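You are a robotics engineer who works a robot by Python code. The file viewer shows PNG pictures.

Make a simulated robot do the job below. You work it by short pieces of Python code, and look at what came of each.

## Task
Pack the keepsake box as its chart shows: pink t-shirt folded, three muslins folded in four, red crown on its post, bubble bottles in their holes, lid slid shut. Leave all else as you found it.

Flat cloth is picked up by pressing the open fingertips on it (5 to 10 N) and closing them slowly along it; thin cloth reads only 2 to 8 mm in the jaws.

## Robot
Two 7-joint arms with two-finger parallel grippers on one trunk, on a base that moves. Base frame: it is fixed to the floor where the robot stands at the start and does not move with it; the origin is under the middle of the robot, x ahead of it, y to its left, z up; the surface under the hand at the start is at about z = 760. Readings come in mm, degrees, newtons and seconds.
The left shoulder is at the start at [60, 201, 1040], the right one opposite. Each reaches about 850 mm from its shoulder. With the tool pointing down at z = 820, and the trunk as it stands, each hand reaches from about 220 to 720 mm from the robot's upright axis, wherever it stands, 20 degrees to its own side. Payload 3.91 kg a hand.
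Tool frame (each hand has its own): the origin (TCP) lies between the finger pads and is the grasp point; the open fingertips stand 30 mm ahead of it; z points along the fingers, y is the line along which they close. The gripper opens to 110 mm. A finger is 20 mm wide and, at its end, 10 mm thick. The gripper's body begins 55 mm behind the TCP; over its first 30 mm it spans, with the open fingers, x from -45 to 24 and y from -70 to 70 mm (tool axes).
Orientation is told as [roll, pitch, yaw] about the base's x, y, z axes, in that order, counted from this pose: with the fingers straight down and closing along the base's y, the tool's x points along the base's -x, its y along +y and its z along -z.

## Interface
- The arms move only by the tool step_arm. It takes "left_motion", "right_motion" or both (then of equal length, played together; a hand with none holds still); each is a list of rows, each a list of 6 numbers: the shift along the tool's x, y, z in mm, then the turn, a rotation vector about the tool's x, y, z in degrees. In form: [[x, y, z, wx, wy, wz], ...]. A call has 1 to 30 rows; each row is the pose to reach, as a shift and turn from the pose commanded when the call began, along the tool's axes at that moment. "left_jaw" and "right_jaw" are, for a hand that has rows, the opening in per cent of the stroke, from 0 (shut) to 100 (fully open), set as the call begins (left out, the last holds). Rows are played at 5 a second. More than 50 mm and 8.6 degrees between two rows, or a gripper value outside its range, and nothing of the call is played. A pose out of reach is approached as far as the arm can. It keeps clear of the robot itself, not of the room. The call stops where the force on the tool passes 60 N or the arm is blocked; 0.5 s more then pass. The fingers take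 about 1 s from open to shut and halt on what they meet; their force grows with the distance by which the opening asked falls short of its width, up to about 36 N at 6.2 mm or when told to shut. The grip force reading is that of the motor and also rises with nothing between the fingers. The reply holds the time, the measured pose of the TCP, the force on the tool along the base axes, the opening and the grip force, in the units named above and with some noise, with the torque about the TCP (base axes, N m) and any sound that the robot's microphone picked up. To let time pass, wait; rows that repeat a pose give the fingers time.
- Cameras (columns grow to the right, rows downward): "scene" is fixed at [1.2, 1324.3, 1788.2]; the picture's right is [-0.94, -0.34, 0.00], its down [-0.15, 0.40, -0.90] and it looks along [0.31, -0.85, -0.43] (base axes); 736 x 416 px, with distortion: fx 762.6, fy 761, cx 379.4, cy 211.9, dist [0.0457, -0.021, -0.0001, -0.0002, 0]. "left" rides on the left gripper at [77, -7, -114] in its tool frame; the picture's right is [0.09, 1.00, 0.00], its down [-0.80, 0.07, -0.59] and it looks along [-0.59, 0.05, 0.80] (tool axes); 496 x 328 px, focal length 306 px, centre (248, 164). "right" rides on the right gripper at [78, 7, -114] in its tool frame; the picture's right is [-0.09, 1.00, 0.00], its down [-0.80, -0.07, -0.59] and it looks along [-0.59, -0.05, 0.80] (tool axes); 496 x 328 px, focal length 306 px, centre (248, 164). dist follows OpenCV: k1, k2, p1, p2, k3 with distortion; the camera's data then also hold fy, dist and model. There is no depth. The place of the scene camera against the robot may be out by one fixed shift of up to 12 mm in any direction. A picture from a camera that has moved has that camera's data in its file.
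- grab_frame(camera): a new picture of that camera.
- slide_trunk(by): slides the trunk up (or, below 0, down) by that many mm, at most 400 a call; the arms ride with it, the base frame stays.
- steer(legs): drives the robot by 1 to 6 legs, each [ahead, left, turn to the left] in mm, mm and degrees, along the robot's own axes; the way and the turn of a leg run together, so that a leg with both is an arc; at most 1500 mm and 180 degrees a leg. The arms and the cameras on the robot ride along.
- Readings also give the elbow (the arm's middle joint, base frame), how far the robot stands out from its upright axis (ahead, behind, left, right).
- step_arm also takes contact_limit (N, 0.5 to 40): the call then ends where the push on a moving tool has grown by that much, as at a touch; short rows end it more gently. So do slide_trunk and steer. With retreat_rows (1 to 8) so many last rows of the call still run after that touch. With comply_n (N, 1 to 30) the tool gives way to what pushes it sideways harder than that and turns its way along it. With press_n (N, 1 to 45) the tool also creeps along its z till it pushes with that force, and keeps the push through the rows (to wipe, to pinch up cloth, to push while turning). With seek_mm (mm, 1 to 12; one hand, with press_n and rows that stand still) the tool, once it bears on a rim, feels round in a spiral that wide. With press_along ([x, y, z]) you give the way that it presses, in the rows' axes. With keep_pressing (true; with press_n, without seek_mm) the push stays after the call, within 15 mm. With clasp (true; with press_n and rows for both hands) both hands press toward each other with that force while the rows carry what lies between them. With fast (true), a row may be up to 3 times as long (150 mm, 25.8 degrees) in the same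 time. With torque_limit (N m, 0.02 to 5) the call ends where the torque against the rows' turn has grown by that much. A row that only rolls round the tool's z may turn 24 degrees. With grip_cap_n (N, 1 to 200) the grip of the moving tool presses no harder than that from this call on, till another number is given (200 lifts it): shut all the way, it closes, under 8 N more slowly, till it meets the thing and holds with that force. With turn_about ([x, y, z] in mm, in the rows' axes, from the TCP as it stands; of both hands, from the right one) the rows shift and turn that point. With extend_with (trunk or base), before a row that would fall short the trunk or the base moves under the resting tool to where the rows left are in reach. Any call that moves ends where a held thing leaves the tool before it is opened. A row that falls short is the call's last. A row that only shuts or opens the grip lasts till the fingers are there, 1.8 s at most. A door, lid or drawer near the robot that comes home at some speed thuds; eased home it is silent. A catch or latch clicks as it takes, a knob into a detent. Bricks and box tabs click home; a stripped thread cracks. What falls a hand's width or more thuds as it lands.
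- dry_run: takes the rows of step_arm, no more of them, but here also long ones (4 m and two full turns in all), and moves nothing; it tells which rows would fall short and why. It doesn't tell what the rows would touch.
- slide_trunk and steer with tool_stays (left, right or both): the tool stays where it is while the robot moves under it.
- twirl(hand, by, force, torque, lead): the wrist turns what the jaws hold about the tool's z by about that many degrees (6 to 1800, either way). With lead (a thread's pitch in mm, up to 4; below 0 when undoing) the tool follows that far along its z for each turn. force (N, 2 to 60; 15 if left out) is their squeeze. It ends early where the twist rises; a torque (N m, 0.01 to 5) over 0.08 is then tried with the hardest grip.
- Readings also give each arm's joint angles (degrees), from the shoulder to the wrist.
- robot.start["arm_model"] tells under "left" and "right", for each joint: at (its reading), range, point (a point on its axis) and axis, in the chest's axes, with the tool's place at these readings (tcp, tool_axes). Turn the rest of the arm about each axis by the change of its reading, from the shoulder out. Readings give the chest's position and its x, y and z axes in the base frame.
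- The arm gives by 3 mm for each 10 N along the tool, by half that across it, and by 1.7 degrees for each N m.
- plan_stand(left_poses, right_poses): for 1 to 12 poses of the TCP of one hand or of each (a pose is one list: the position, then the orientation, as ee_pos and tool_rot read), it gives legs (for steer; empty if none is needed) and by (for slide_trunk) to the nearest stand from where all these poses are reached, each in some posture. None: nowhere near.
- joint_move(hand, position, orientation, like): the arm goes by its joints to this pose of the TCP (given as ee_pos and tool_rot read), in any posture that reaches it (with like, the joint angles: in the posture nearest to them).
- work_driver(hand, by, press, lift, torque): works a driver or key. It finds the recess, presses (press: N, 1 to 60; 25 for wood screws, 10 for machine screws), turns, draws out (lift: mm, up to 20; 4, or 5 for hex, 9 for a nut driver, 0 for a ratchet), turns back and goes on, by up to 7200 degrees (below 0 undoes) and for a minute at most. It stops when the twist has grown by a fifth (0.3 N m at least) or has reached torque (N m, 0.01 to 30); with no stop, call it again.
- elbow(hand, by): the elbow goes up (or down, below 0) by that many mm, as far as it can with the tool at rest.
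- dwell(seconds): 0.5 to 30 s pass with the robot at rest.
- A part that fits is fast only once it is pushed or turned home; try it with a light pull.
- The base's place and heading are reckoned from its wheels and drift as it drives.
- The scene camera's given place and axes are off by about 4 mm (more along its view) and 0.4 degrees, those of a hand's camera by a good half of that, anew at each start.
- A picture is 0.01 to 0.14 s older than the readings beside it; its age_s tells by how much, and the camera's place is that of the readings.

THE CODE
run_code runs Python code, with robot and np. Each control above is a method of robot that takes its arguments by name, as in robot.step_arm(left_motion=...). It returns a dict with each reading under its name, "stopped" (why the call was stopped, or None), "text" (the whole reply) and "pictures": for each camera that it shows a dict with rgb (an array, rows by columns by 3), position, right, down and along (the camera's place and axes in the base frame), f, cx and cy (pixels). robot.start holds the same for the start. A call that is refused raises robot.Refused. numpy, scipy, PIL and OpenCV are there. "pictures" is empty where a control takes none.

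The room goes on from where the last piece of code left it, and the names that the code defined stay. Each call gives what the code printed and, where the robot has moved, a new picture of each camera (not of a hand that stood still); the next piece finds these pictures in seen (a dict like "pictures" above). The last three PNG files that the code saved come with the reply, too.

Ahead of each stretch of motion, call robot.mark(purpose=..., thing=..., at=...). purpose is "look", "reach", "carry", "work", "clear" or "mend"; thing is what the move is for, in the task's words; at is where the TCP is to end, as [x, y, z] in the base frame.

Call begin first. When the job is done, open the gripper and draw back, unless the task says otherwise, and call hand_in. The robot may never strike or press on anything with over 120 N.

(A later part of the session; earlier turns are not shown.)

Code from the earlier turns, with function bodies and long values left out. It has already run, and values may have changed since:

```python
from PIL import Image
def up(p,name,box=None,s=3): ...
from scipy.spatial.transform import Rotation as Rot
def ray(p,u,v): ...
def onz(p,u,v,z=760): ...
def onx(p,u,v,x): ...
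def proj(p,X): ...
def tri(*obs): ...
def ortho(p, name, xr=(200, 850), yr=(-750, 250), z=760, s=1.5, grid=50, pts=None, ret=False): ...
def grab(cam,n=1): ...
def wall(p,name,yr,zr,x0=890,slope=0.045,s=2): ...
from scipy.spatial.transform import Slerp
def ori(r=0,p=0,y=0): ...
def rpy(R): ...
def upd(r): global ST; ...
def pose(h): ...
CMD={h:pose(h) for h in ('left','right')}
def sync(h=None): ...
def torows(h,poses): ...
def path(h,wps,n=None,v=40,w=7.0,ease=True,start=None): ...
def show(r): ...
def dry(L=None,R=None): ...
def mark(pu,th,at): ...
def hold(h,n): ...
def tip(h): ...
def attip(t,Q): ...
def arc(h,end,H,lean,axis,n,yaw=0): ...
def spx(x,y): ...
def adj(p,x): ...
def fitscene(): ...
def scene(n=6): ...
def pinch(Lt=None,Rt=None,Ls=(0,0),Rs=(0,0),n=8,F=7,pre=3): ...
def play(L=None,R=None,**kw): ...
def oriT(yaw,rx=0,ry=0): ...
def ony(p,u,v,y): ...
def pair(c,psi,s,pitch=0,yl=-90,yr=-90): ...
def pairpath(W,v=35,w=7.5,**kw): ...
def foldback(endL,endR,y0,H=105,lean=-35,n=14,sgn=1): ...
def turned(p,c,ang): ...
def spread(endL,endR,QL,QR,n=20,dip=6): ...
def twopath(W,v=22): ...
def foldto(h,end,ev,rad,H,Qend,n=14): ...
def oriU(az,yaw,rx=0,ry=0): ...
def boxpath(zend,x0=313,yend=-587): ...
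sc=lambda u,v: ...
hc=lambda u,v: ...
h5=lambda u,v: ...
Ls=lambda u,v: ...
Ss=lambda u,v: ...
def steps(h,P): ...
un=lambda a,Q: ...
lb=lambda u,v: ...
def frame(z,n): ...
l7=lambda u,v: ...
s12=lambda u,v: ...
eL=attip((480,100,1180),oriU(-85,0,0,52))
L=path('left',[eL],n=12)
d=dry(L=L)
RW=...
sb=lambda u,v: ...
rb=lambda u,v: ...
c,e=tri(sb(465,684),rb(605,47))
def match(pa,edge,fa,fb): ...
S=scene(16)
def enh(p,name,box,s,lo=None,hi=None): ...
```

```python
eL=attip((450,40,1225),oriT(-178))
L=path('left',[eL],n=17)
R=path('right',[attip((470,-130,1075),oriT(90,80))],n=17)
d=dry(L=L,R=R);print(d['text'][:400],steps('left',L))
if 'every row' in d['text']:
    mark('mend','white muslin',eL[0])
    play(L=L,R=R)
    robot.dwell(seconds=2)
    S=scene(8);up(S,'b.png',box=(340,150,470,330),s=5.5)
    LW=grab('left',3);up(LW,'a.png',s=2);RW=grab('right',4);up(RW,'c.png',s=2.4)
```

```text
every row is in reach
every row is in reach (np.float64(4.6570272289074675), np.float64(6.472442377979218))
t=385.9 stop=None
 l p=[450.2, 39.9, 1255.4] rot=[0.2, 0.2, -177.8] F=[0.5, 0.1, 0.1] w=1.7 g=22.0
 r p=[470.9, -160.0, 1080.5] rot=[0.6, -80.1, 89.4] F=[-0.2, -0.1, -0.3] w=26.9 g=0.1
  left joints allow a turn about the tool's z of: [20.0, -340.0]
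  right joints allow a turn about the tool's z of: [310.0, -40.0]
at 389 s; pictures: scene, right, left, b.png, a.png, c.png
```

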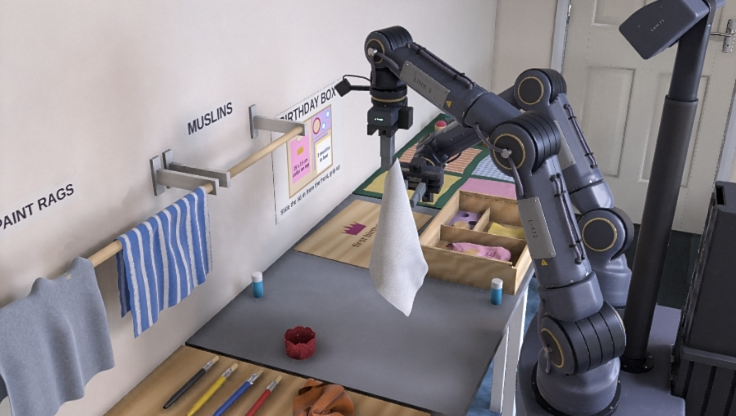

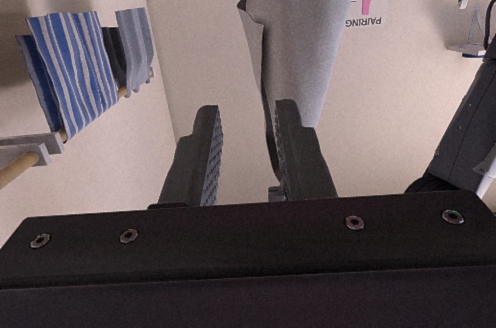

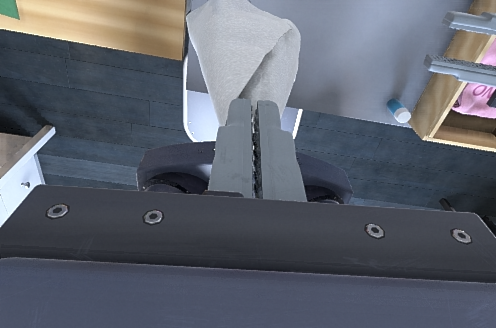

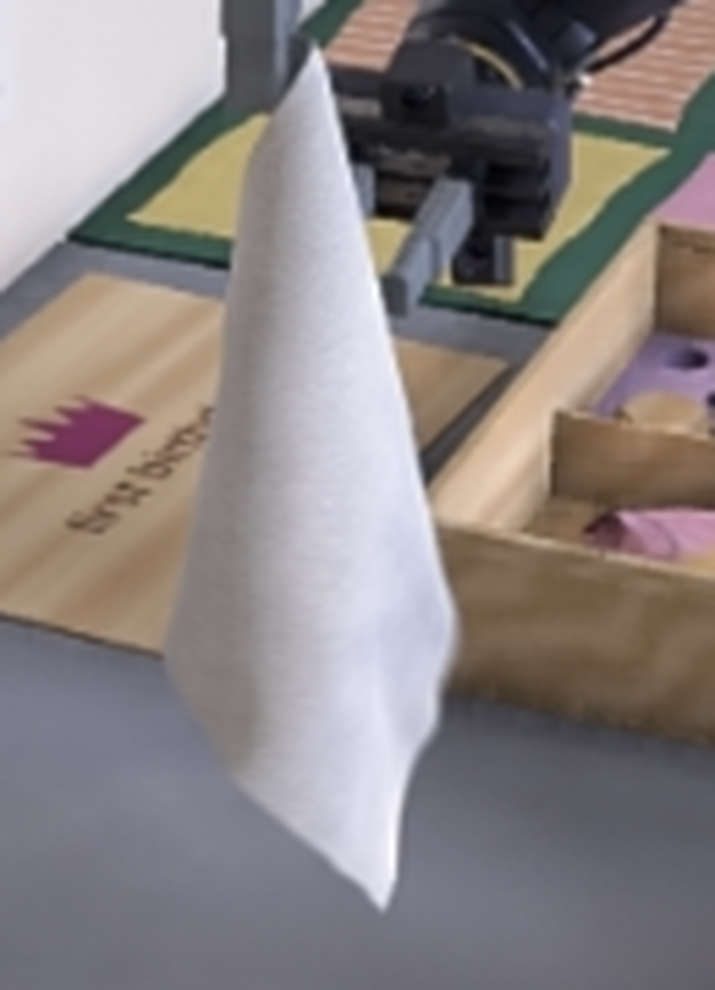

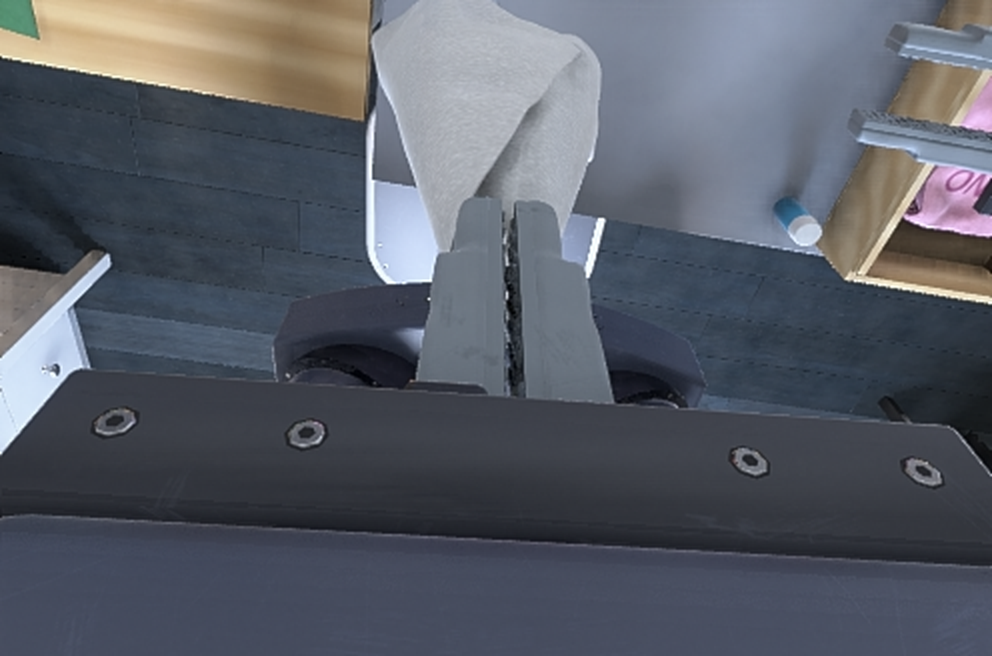

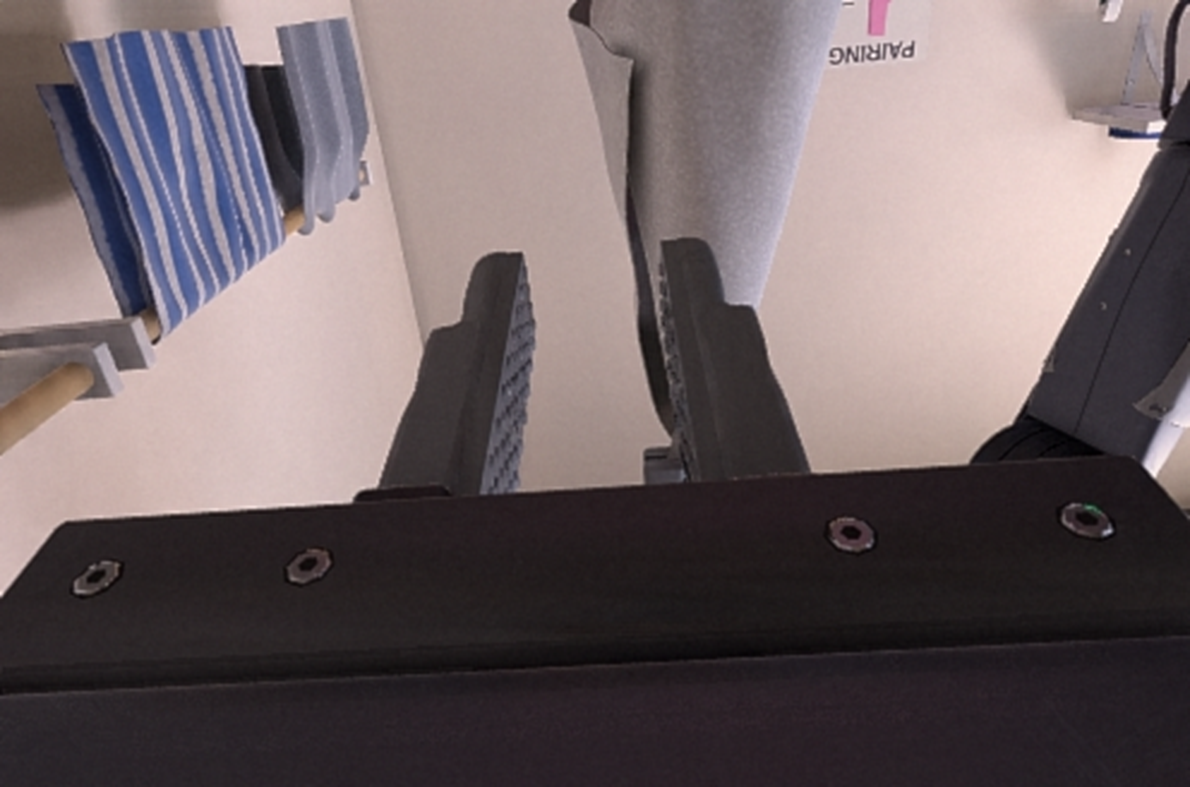

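```python
LW=grab('left',10);RW=grab('right',10)
enh(RW,'c.png',(215,0,325,200),6,30,170);enh(LW,'a.png',(215,0,320,110),9,110,215)
```

```text
at 389 s; pictures: c.png, a.png
```

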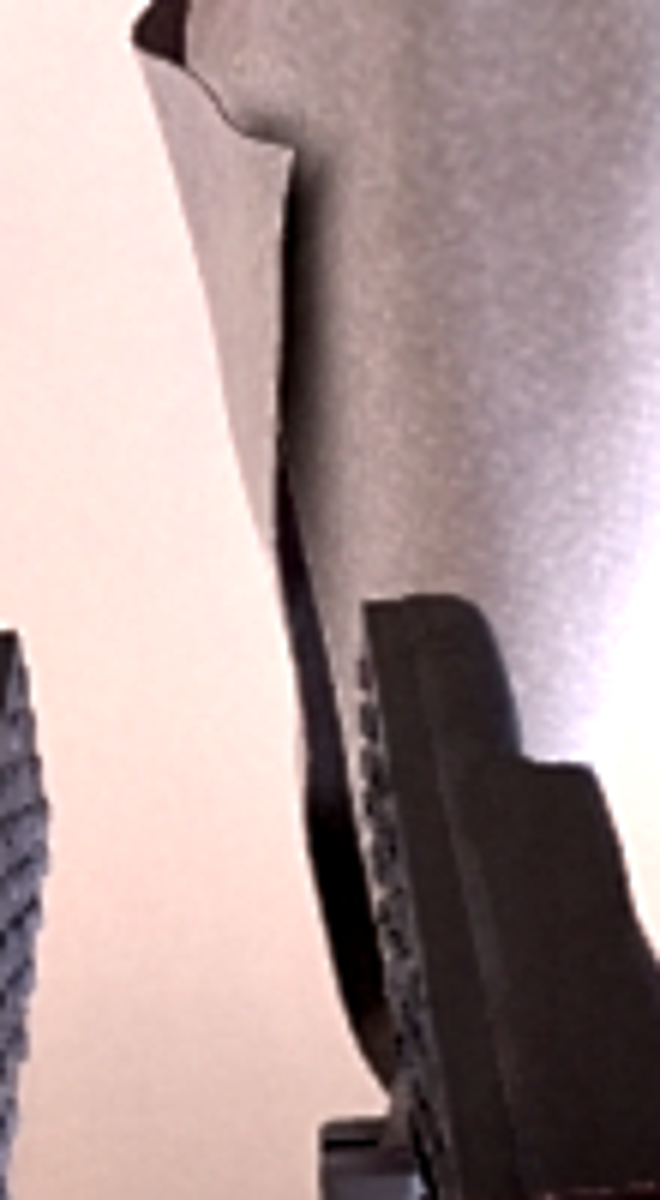

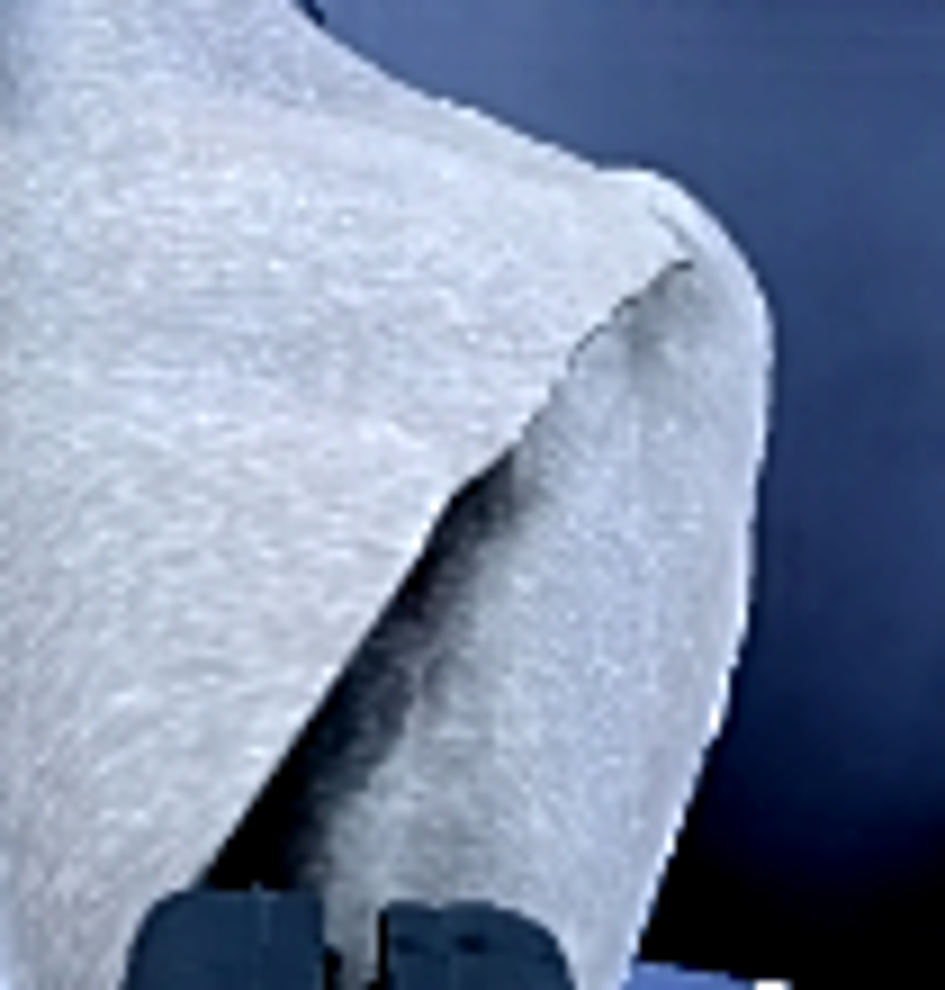

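```python
r6=lambda u,v:(RW,u/6+215-.42,v/6-.42);l9=lambda u,v:(LW,u/9+215-.44,v/9-.44)
C2,e=tri(r6(292,148),l9(693,260));print('corner',C2,e)
Ledge=[(693,260),(635,295),(575,350),(545,405),(510,447),(450,497),(410,570),(340,675),(270,780),(205,878)]
for q in [(285,220),(279,300),(276,400),(275,500),(283,600),(297,700),(304,800),(322,900),(345,1010)]:
    print(q,match(q,Ledge,r6,l9))
print('bottom edge')
for q in [(250,135),(215,95),(185,67),(135,45)]: print(q,match(q,[(693,260),(655,205),(600,168),(520,130),(400,85),(310,10)],r6,l9))
```

```text
corner [ 457.4   -4.1 1034.1] [2.1, 2.1]
(285, 220) (array([ 456.9,    3.6, 1044.3]), [0.0, 0.0], array([632., 298.]))
(279, 300) (array([ 458.5,    5.9, 1055.5]), [0.0, 0.0], array([624., 305.]))
(276, 400) (array([ 459.9,    9.6, 1070.5]), [0.0, 0.0], array([606., 322.]))
(275, 500) (array([ 461.1,   13.8, 1086.7]), [0.0, 0.0], array([581., 344.]))
(283, 600) (array([ 460.9,   17.9, 1104.2]), [0.0, 0.0], array([553., 389.]))
(297, 700) (array([ 459.6,   24. , 1123.8]), [0.0, 0.0], array([499., 456.]))
(304, 800) (array([ 459.4,   30.6, 1145.1]), [0.0, 0.0], array([435., 525.]))
(322, 900) (array([ 457.3,   36.6, 1168.1]), [0.0, 0.0], array([363., 640.]))
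(345, 1010) (array([ 453.9,   44.8, 1196.5]), [0.0, 0.0], array([242., 823.]))
bottom edge
(250, 135) (array([ 461.1,   -2.4, 1032.5]), [0.0, 0.0], array([680., 242.]))
(215, 95) (array([ 465.6,    5.4, 1027.1]), [0.0, 0.0], array([617., 179.]))
(185, 67) (array([ 470. ,   23.5, 1023.1]), [0.0, 0.0], array([465., 109.]))
(135, 45) (array([ 477.7,   42.3, 1019.3]), [0.4, 0.4], array([310.,  10.]))
at 389 s; pictures: none, as the robot has not moved
```

```python
QS=oriT(90,77)
R=path('right',[attip((463.5,-10,1170),QS)],v=22)
d=dry(R=R+path('right',[attip((463.5,56,1157),QS),attip((478,18,1043),QS)],start=R[-1]));print(d['text'][:300])
if 'every row' in d['text']:
    mark('mend','white muslin edge',attip((463.5,56,1157),QS)[0])
    play(R=R,rj=17)
    RW=grab('right',6);LW=grab('left',6);up(RW,'c.png',s=2.4);up(LW,'a.png',s=2)
```

```text
every row is in reach
every row is in reach
t=391.1 stop=None
 l p=[450.0, 40.0, 1255.0] rot=[0.2, 0.3, -177.7] F=[0.6, -0.3, 0.2] w=1.7 g=21.5
 r p=[464.4, -39.0, 1176.6] rot=[1.1, -77.2, 89.0] F=[-0.3, 0.1, -0.1] w=18.0 g=0.0
  right joints allow a turn about the tool's z of: [280.0, -60.0]
at 391 s; pictures: scene, right, c.png, a.png
```

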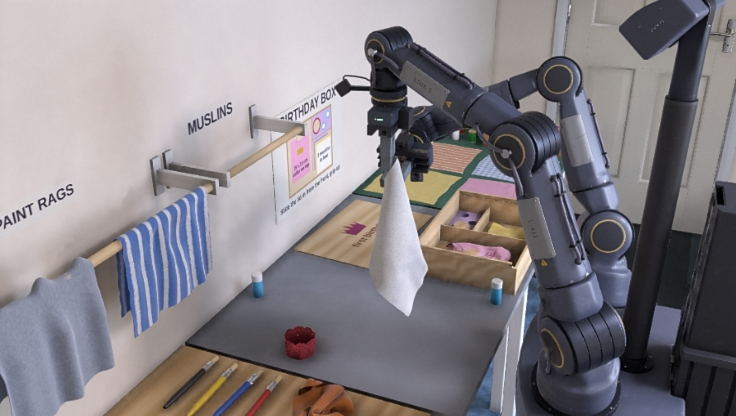

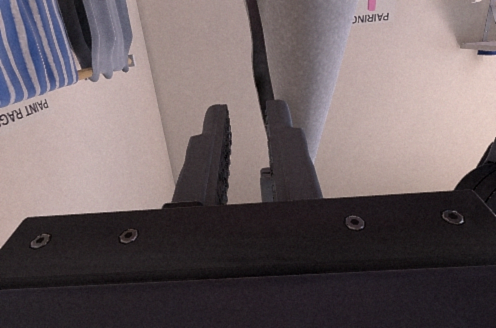

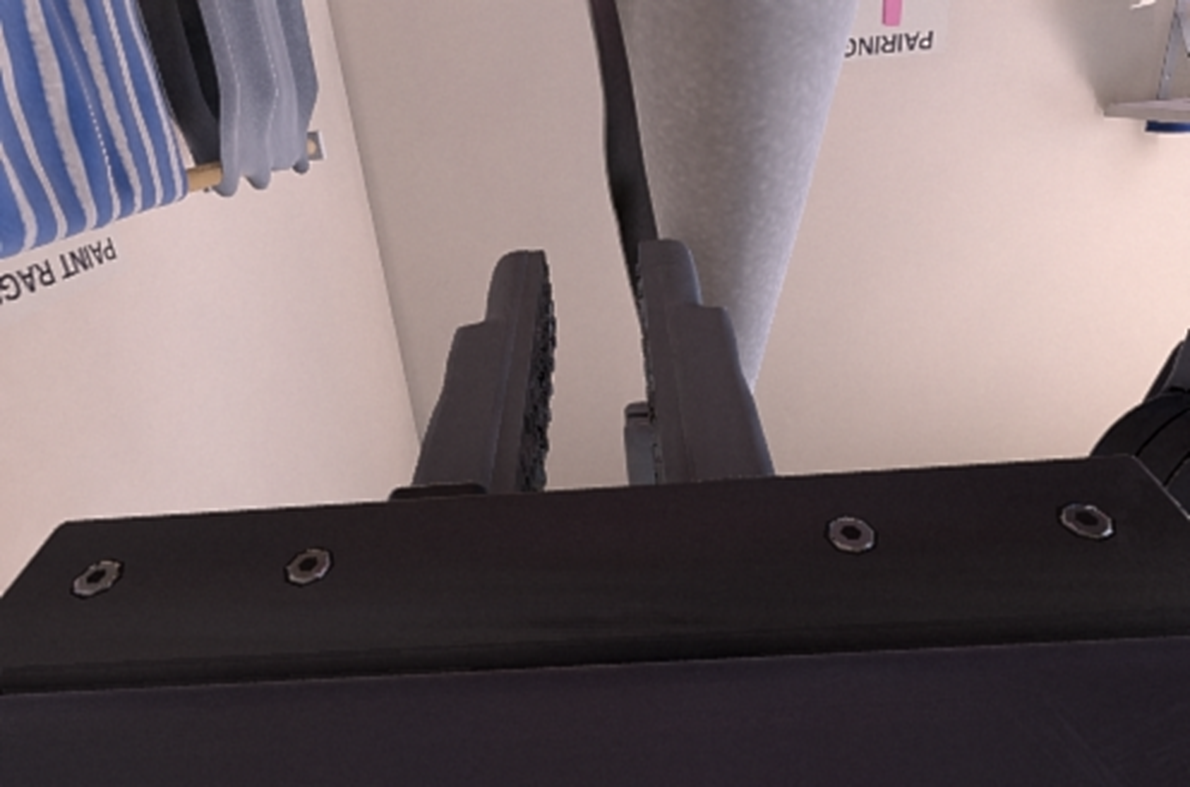

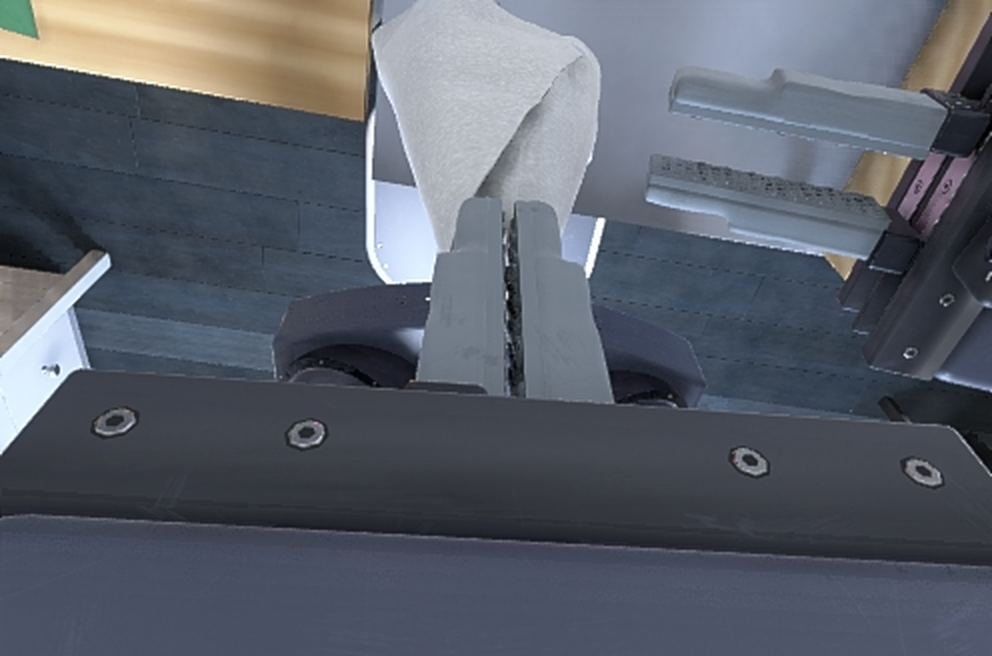

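```python
p,Q=pose('right')
for (u,v,y) in [(603,100,25),(608,170,31),(620,225,35),(632,270,39),(638,100,20),(648,170,25),(657,235,30)]:
    X=ony(RW,u/2.4-.3,v/2.4-.3,y);print((u,v),X,Q.inv().apply(X-p))
```

```text
(603, 100) [ 459.1   25.  1132.2] [29.1  5.  72.3]
(608, 170) [ 459.4   31.  1149.5] [10.9  4.8 74.3]
(620, 225) [ 457.4   35.  1164.8] [-4.8  6.9 74.8]
(632, 270) [ 454.9   39.  1178.6] [-19.2   9.4  75.6]
(638, 100) [ 450.8   20.  1132.8] [29.7 13.4 67.3]
(648, 170) [ 449.2   25.  1149.7] [12.1 15.  68.4]
(657, 235) [ 447.6   30.  1167.4] [-6.2 16.6 69.4]
at 391 s; pictures: none, as the robot has not moved
```

```python
R=path('right',[attip((461.7,15,1161),QS),attip((461.7,42,1155),QS),attip((463,56,1151),QS)],v=14)
play(R=R)
RW=grab('right',5);LW=grab('left',5);up(RW,'c.png',s=2.4);up(LW,'a.png',box=(170,0,400,150),s=5)
```

```text
t=392.9 stop=None
 l p=[450.0, 40.2, 1255.0] rot=[0.2, 0.3, -177.7] F=[0.4, -0.2, 0.0] w=1.7 g=21.7
 r p=[463.6, 26.9, 1157.5] rot=[1.2, -77.2, 89.0] F=[-0.4, 0.0, -0.1] w=18.0 g=0.0
  right joints allow a turn about the tool's z of: [280.0, -60.0]
at 393 s; pictures: scene, right, c.png, a.png
```

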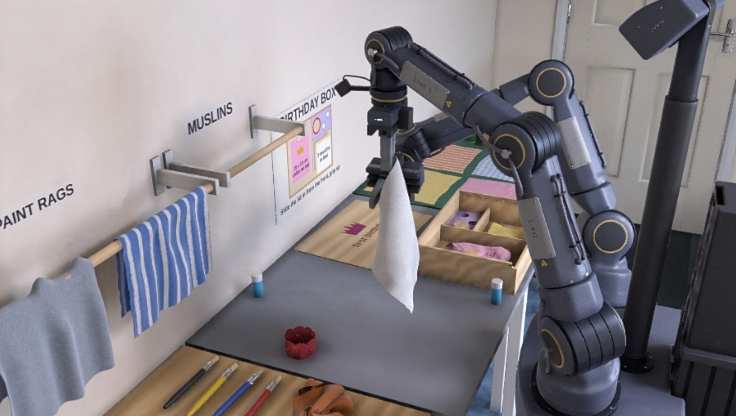

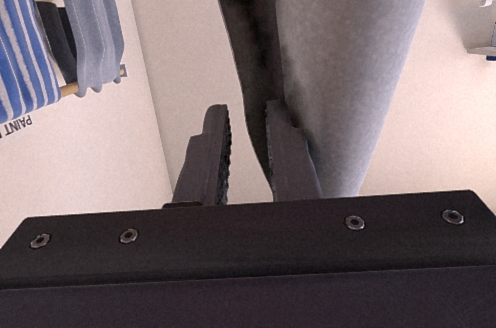

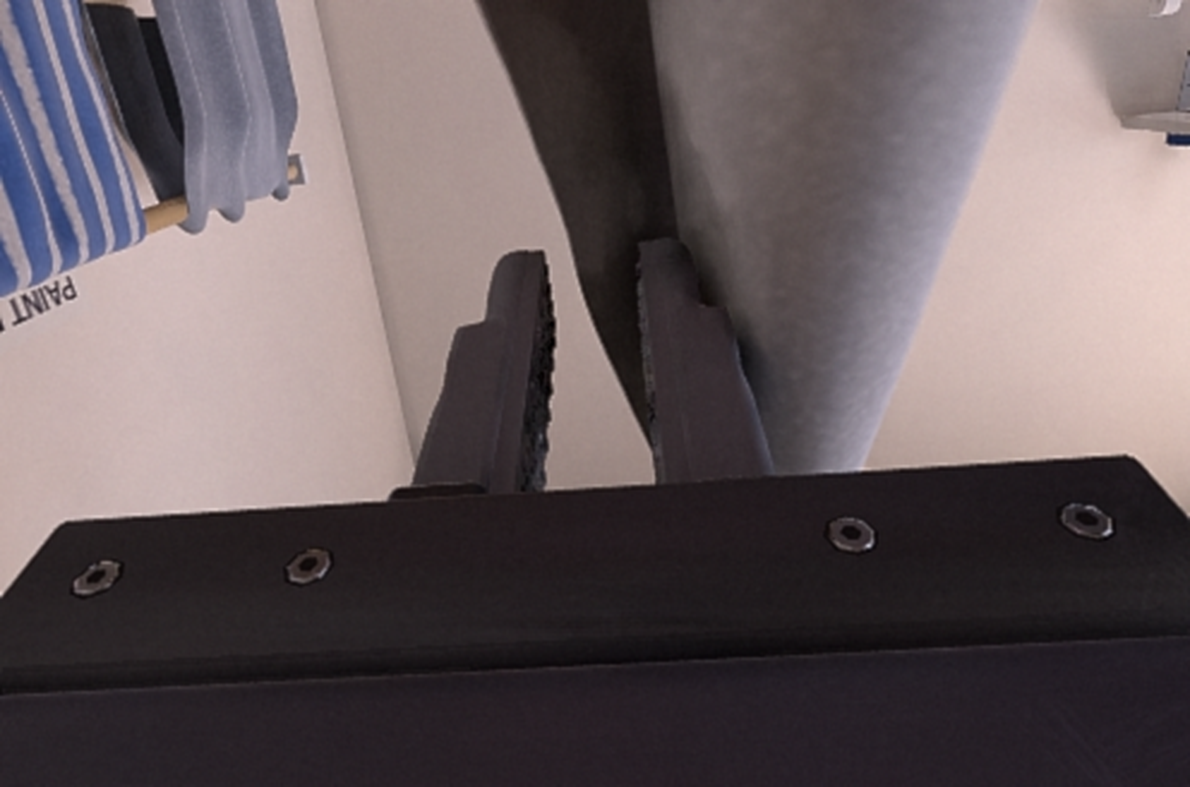

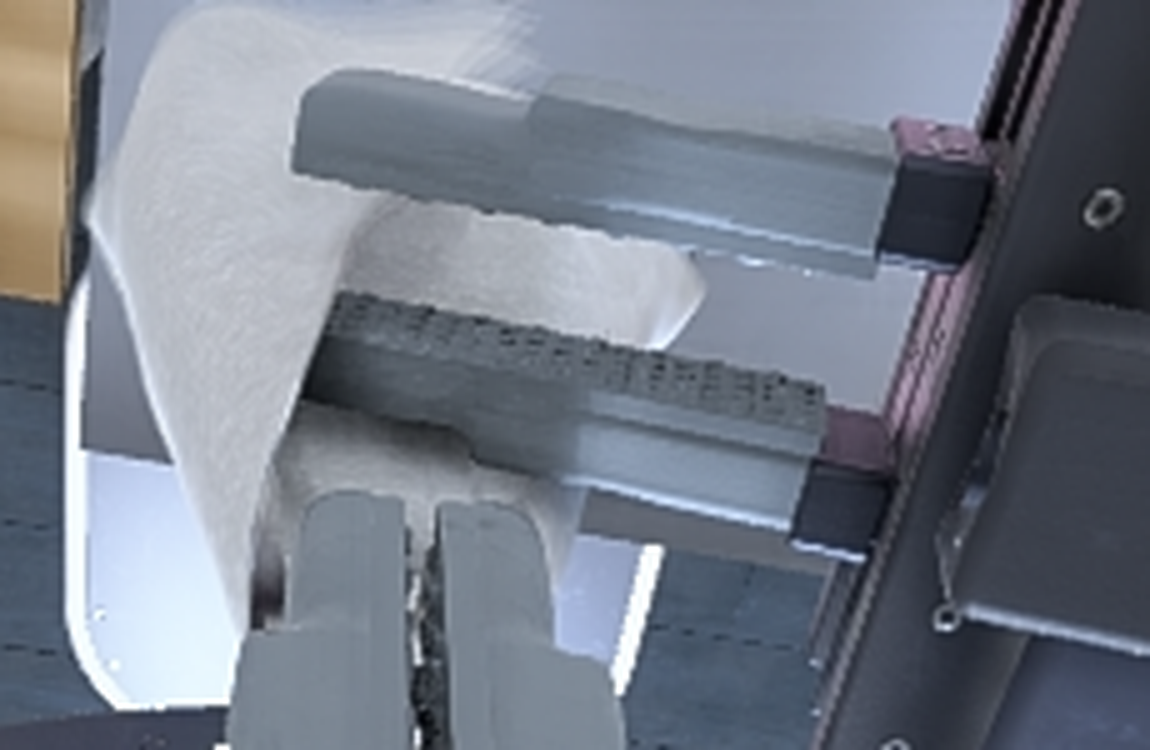

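```python
R=path('right',[attip((469,52,1115),QS),attip((478,36,1068),QS)],v=13)
mark('mend','white muslin edge',R[-1][0])
play(R=R)
robot.dwell(seconds=0.8)
RW=grab('right',4);LW=grab('left',4);up(RW,'c.png',s=2.4);up(LW,'a.png',box=(170,0,400,150),s=5)
S=scene(4);up(S,'b.png',box=(340,180,440,300),s=8)
```

```text
t=395.3 stop=None
 l p=[449.9, 40.0, 1255.1] rot=[0.2, 0.3, -177.7] F=[0.4, -0.4, -0.1] w=1.7 g=22.1
 r p=[478.4, 6.2, 1074.8] rot=[1.2, -77.3, 89.0] F=[-0.5, -0.1, -0.1] w=18.0 g=0.1
  right joints allow a turn about the tool's z of: [300.0, -50.0]
at 396 s; pictures: scene, right, c.png, a.png, b.png
```

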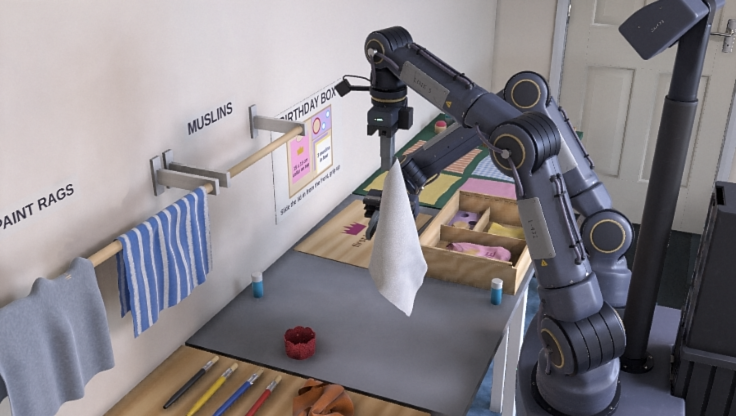

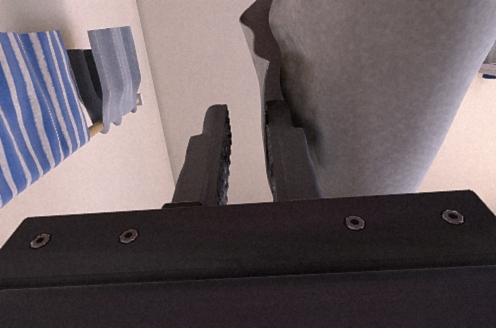

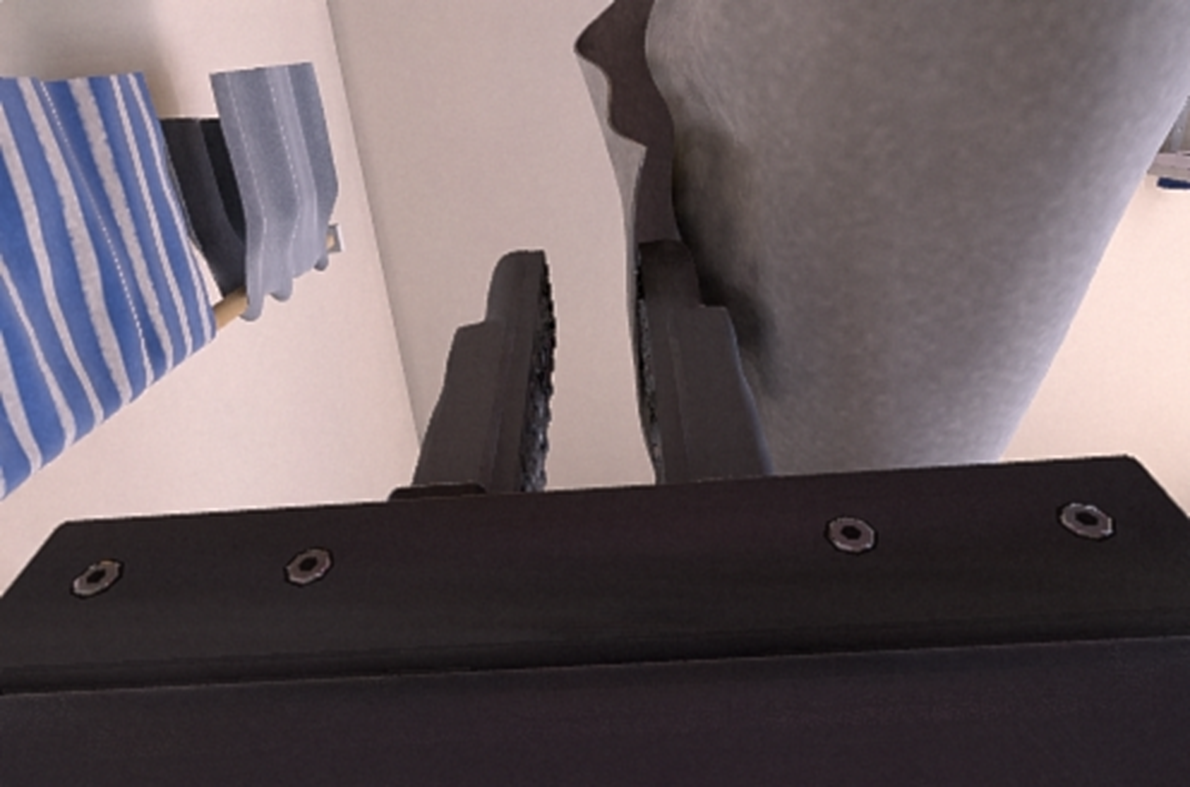

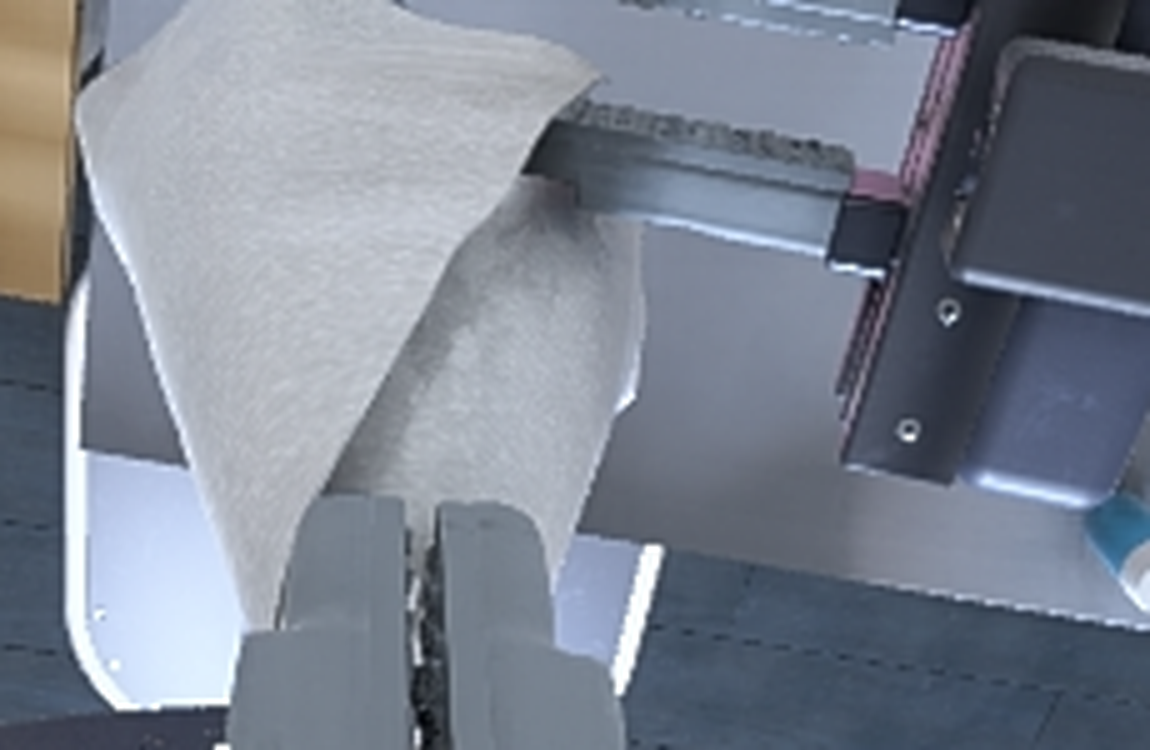

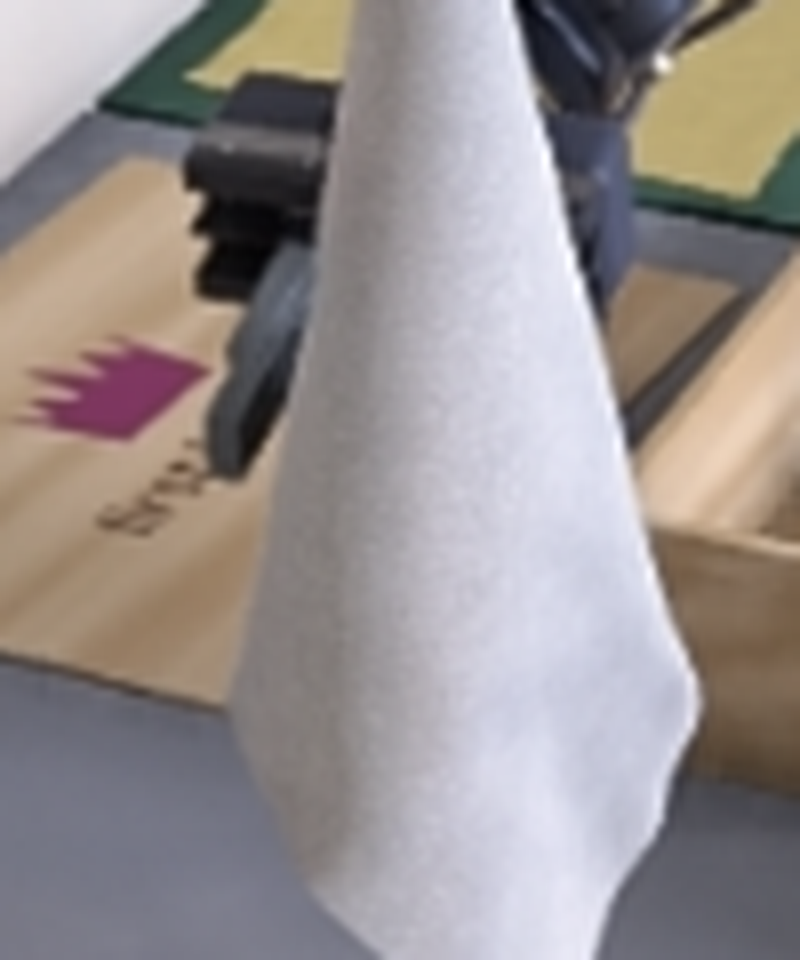

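```python
c,e=tri((RW,644/2.4-.3,148/2.4-.3),(LW,170+605/5-.4,78/5-.4));p,Q=pose('right');t=Q.inv().apply(c-p);print(c,e,t)
mv=np.array([t[0]-9,0,t[2]-11]);print(mv)
R=path('right',[(CMD['right'][0]+QS.apply(mv)+[1,0,0],None)],n=4)
mark('mend','white muslin second corner',R[-1][0])
play(R=R,quiet=True)
RW=grab('right',4);LW=grab('left',4);up(RW,'c.png',box=(170,40,340,200),s=6);up(LW,'a.png',box=(170,0,400,150),s=5)
```

```text
[ 469.2   -0.4 1035.7] [2.8, 2.8] [39.7  9.1  2.2]
[30.7  0.  -8.8]
at 398 s; pictures: scene, right, c.png, a.png
```

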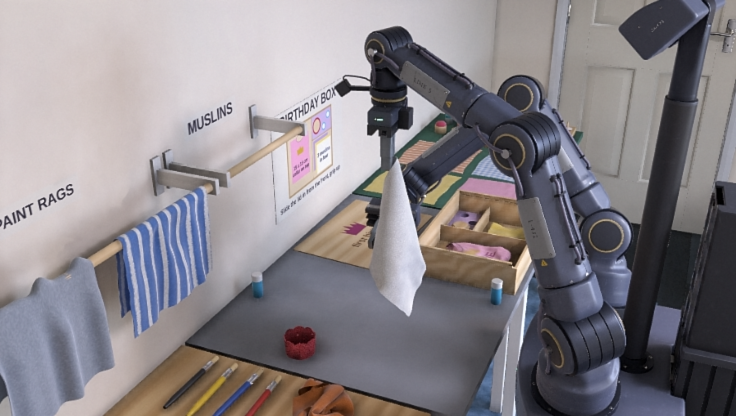

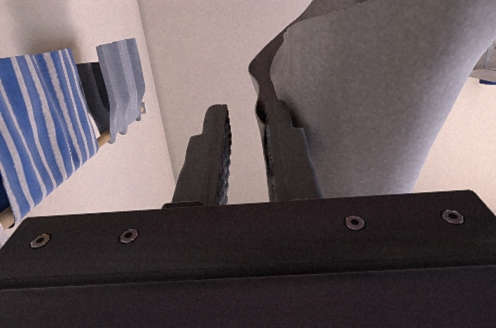

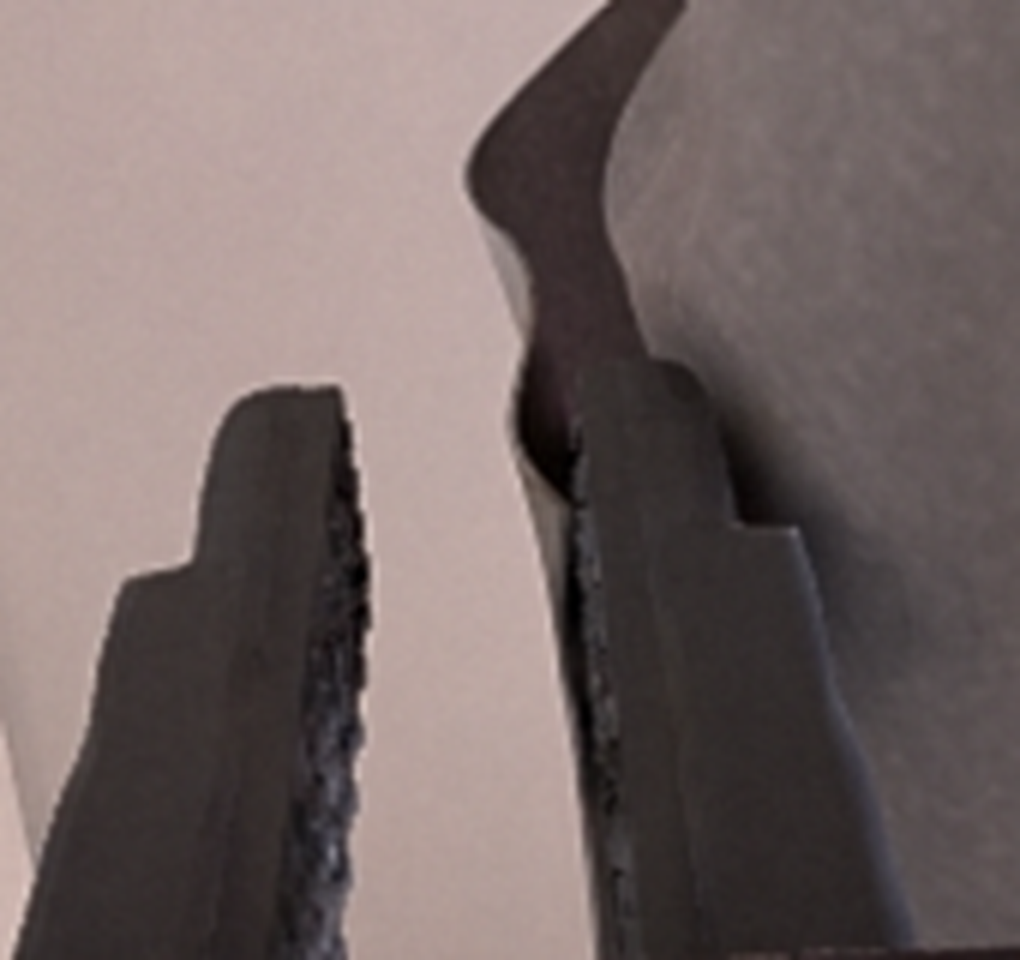

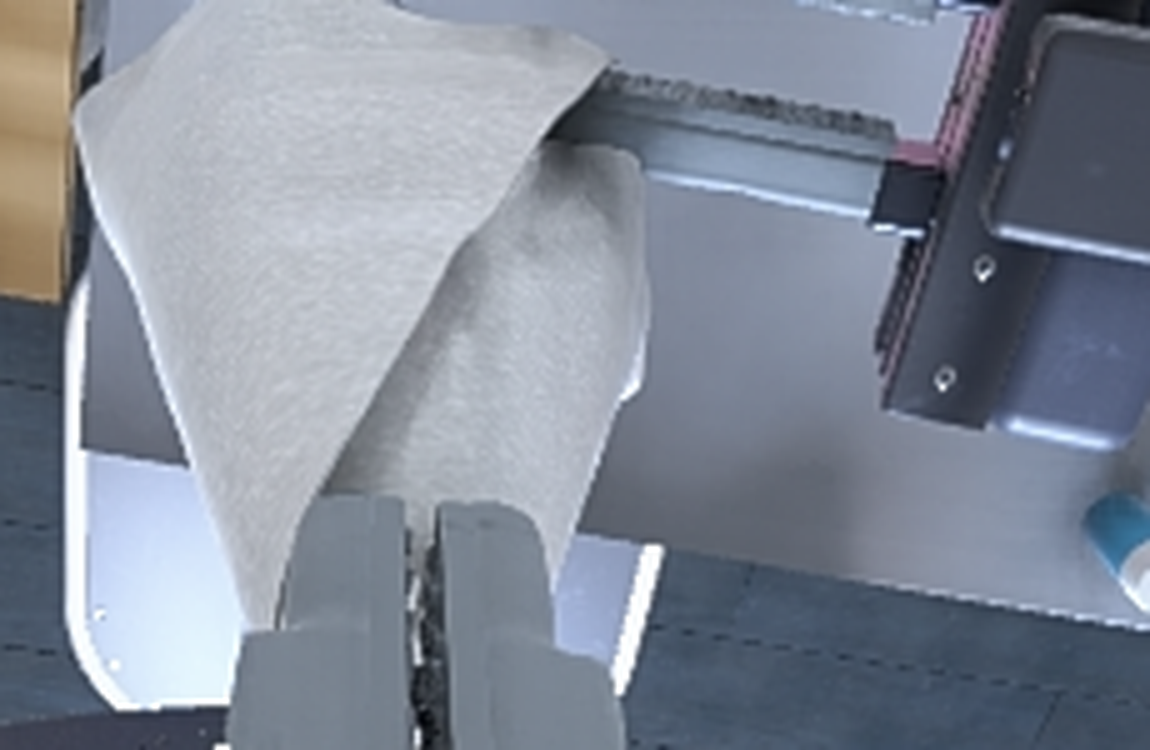

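```python
play(R=hold('right',4),rj=0,grip_cap_n=22)
print(tip('left'),tip('right'))
def spread2(endL,endR,QLs,QRs,n=22,dip=8):
    L,R=spread(endL,endR,CMD['left'][1],CMD['right'][1],n=n,dip=dip)
    sp=np.ones(n);sp[0]=sp[-1]=.5;S_=np.clip(np.cumsum(sp)/sp.sum(),0,1);out=[]
    for P,Qs,h in ((L,QLs,'left'),(R,QRs,'right')):
        sl=Slerp([0]+[k for k,q in Qs],Rot.concatenate([CMD[h][1]]+[q for k,q in Qs]))
        out.append([attip(p+Q.apply([0,0,30]),sl(s)) for (p,Q),s in zip(P,S_)])
    return out
L,R=spread2((300,70,1045),(522,70,1045),[(0.35,oriT(-195)),(1,oriT(-262))],[(0.45,oriT(110,30)),(1,oriT(170))],n=24)
d=dry(L=L,R=R);print(d['text'][:700],steps('left',L),steps('right',R))
print([round(float(np.linalg.norm((a[0]-a[1].apply([0,0,100]))-(b[0]-b[1].apply([0,0,100]))))) for a,b in zip(L,R)])
```

```text
t=399.3 stop=None
 l p=[450.0, 40.0, 1255.0] rot=[0.2, 0.3, -177.7] F=[0.5, -0.4, 0.1] w=1.7 g=22.4
 r p=[479.4, -8.9, 1046.8] rot=[-0.1, -77.3, 90.2] F=[-0.3, 0.0, -0.2] w=1.7 g=21.6
  left_mean force: [0.51, -0.35, -0.04]
  right_mean force: [-0.33, -0.01, -0.17]
  right joints allow a turn about the tool's z of: [300.0, -40.0]
[ 450.   40. 1225.] [ 479.    20.5 1040.1]
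every row is in reach
every row is in reach (np.float64(11.225799445463164), np.float64(4.48160535117058)) (np.float64(4.759589898871251), np.float64(5.253113391824144))
[317, 307, 297, 286, 276, 266, 256, 246, 237, 229, 222, 221, 221, 220, 220, 220, 221, 221, 221, 222, 222, 222, 222, 222]
at 399 s; pictures: scene, right
```

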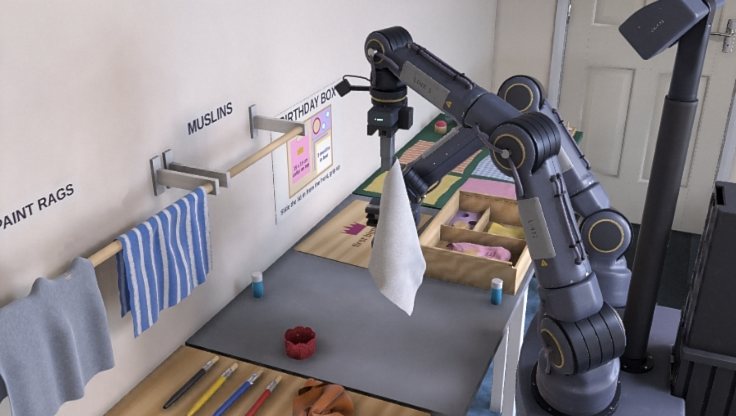

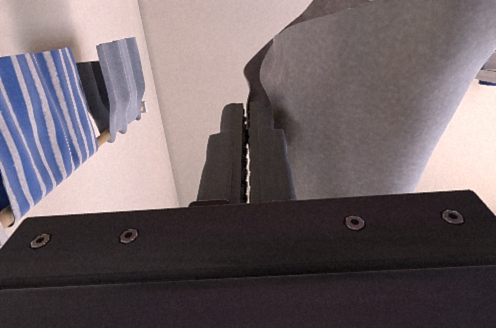

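```python
L,R=spread2((304,70,1045),(520,70,1045),[(0.35,oriT(-195)),(1,oriT(-264))],[(0.45,oriT(110,30)),(1,oriT(172))],n=22)
d=dry(L=L,R=R);print(d['text'][:300])
if 'every row' in d['text']:
    mark('work','white muslin',R[-1][0])
    play(L=L,R=R)
    robot.dwell(seconds=1)
    S=scene(4);up(S,'b.png',box=(270,150,520,416),s=3.5)
    LW=grab('left',3);up(LW,'a.png',s=2);RW=grab('right',3);up(RW,'c.png',s=2)
```

```text
every row is in reach
every row is in reach
t=405.4 stop=None
 l p=[304.5, 69.6, 1074.6] rot=[-0.2, 0.2, 96.3] F=[0.4, -0.5, 0.0] w=1.7 g=22.0
 r p=[521.2, 69.4, 1074.6] rot=[0.0, 0.0, 172.0] F=[-0.3, 0.2, -0.5] w=1.7 g=21.4
  left joints allow a turn about the tool's z of: [0.0, -360.0]
  right joints allow a turn about the tool's z of: [110.0, -40.0]
at 406 s; pictures: scene, right, left, b.png, a.png, c.png
```

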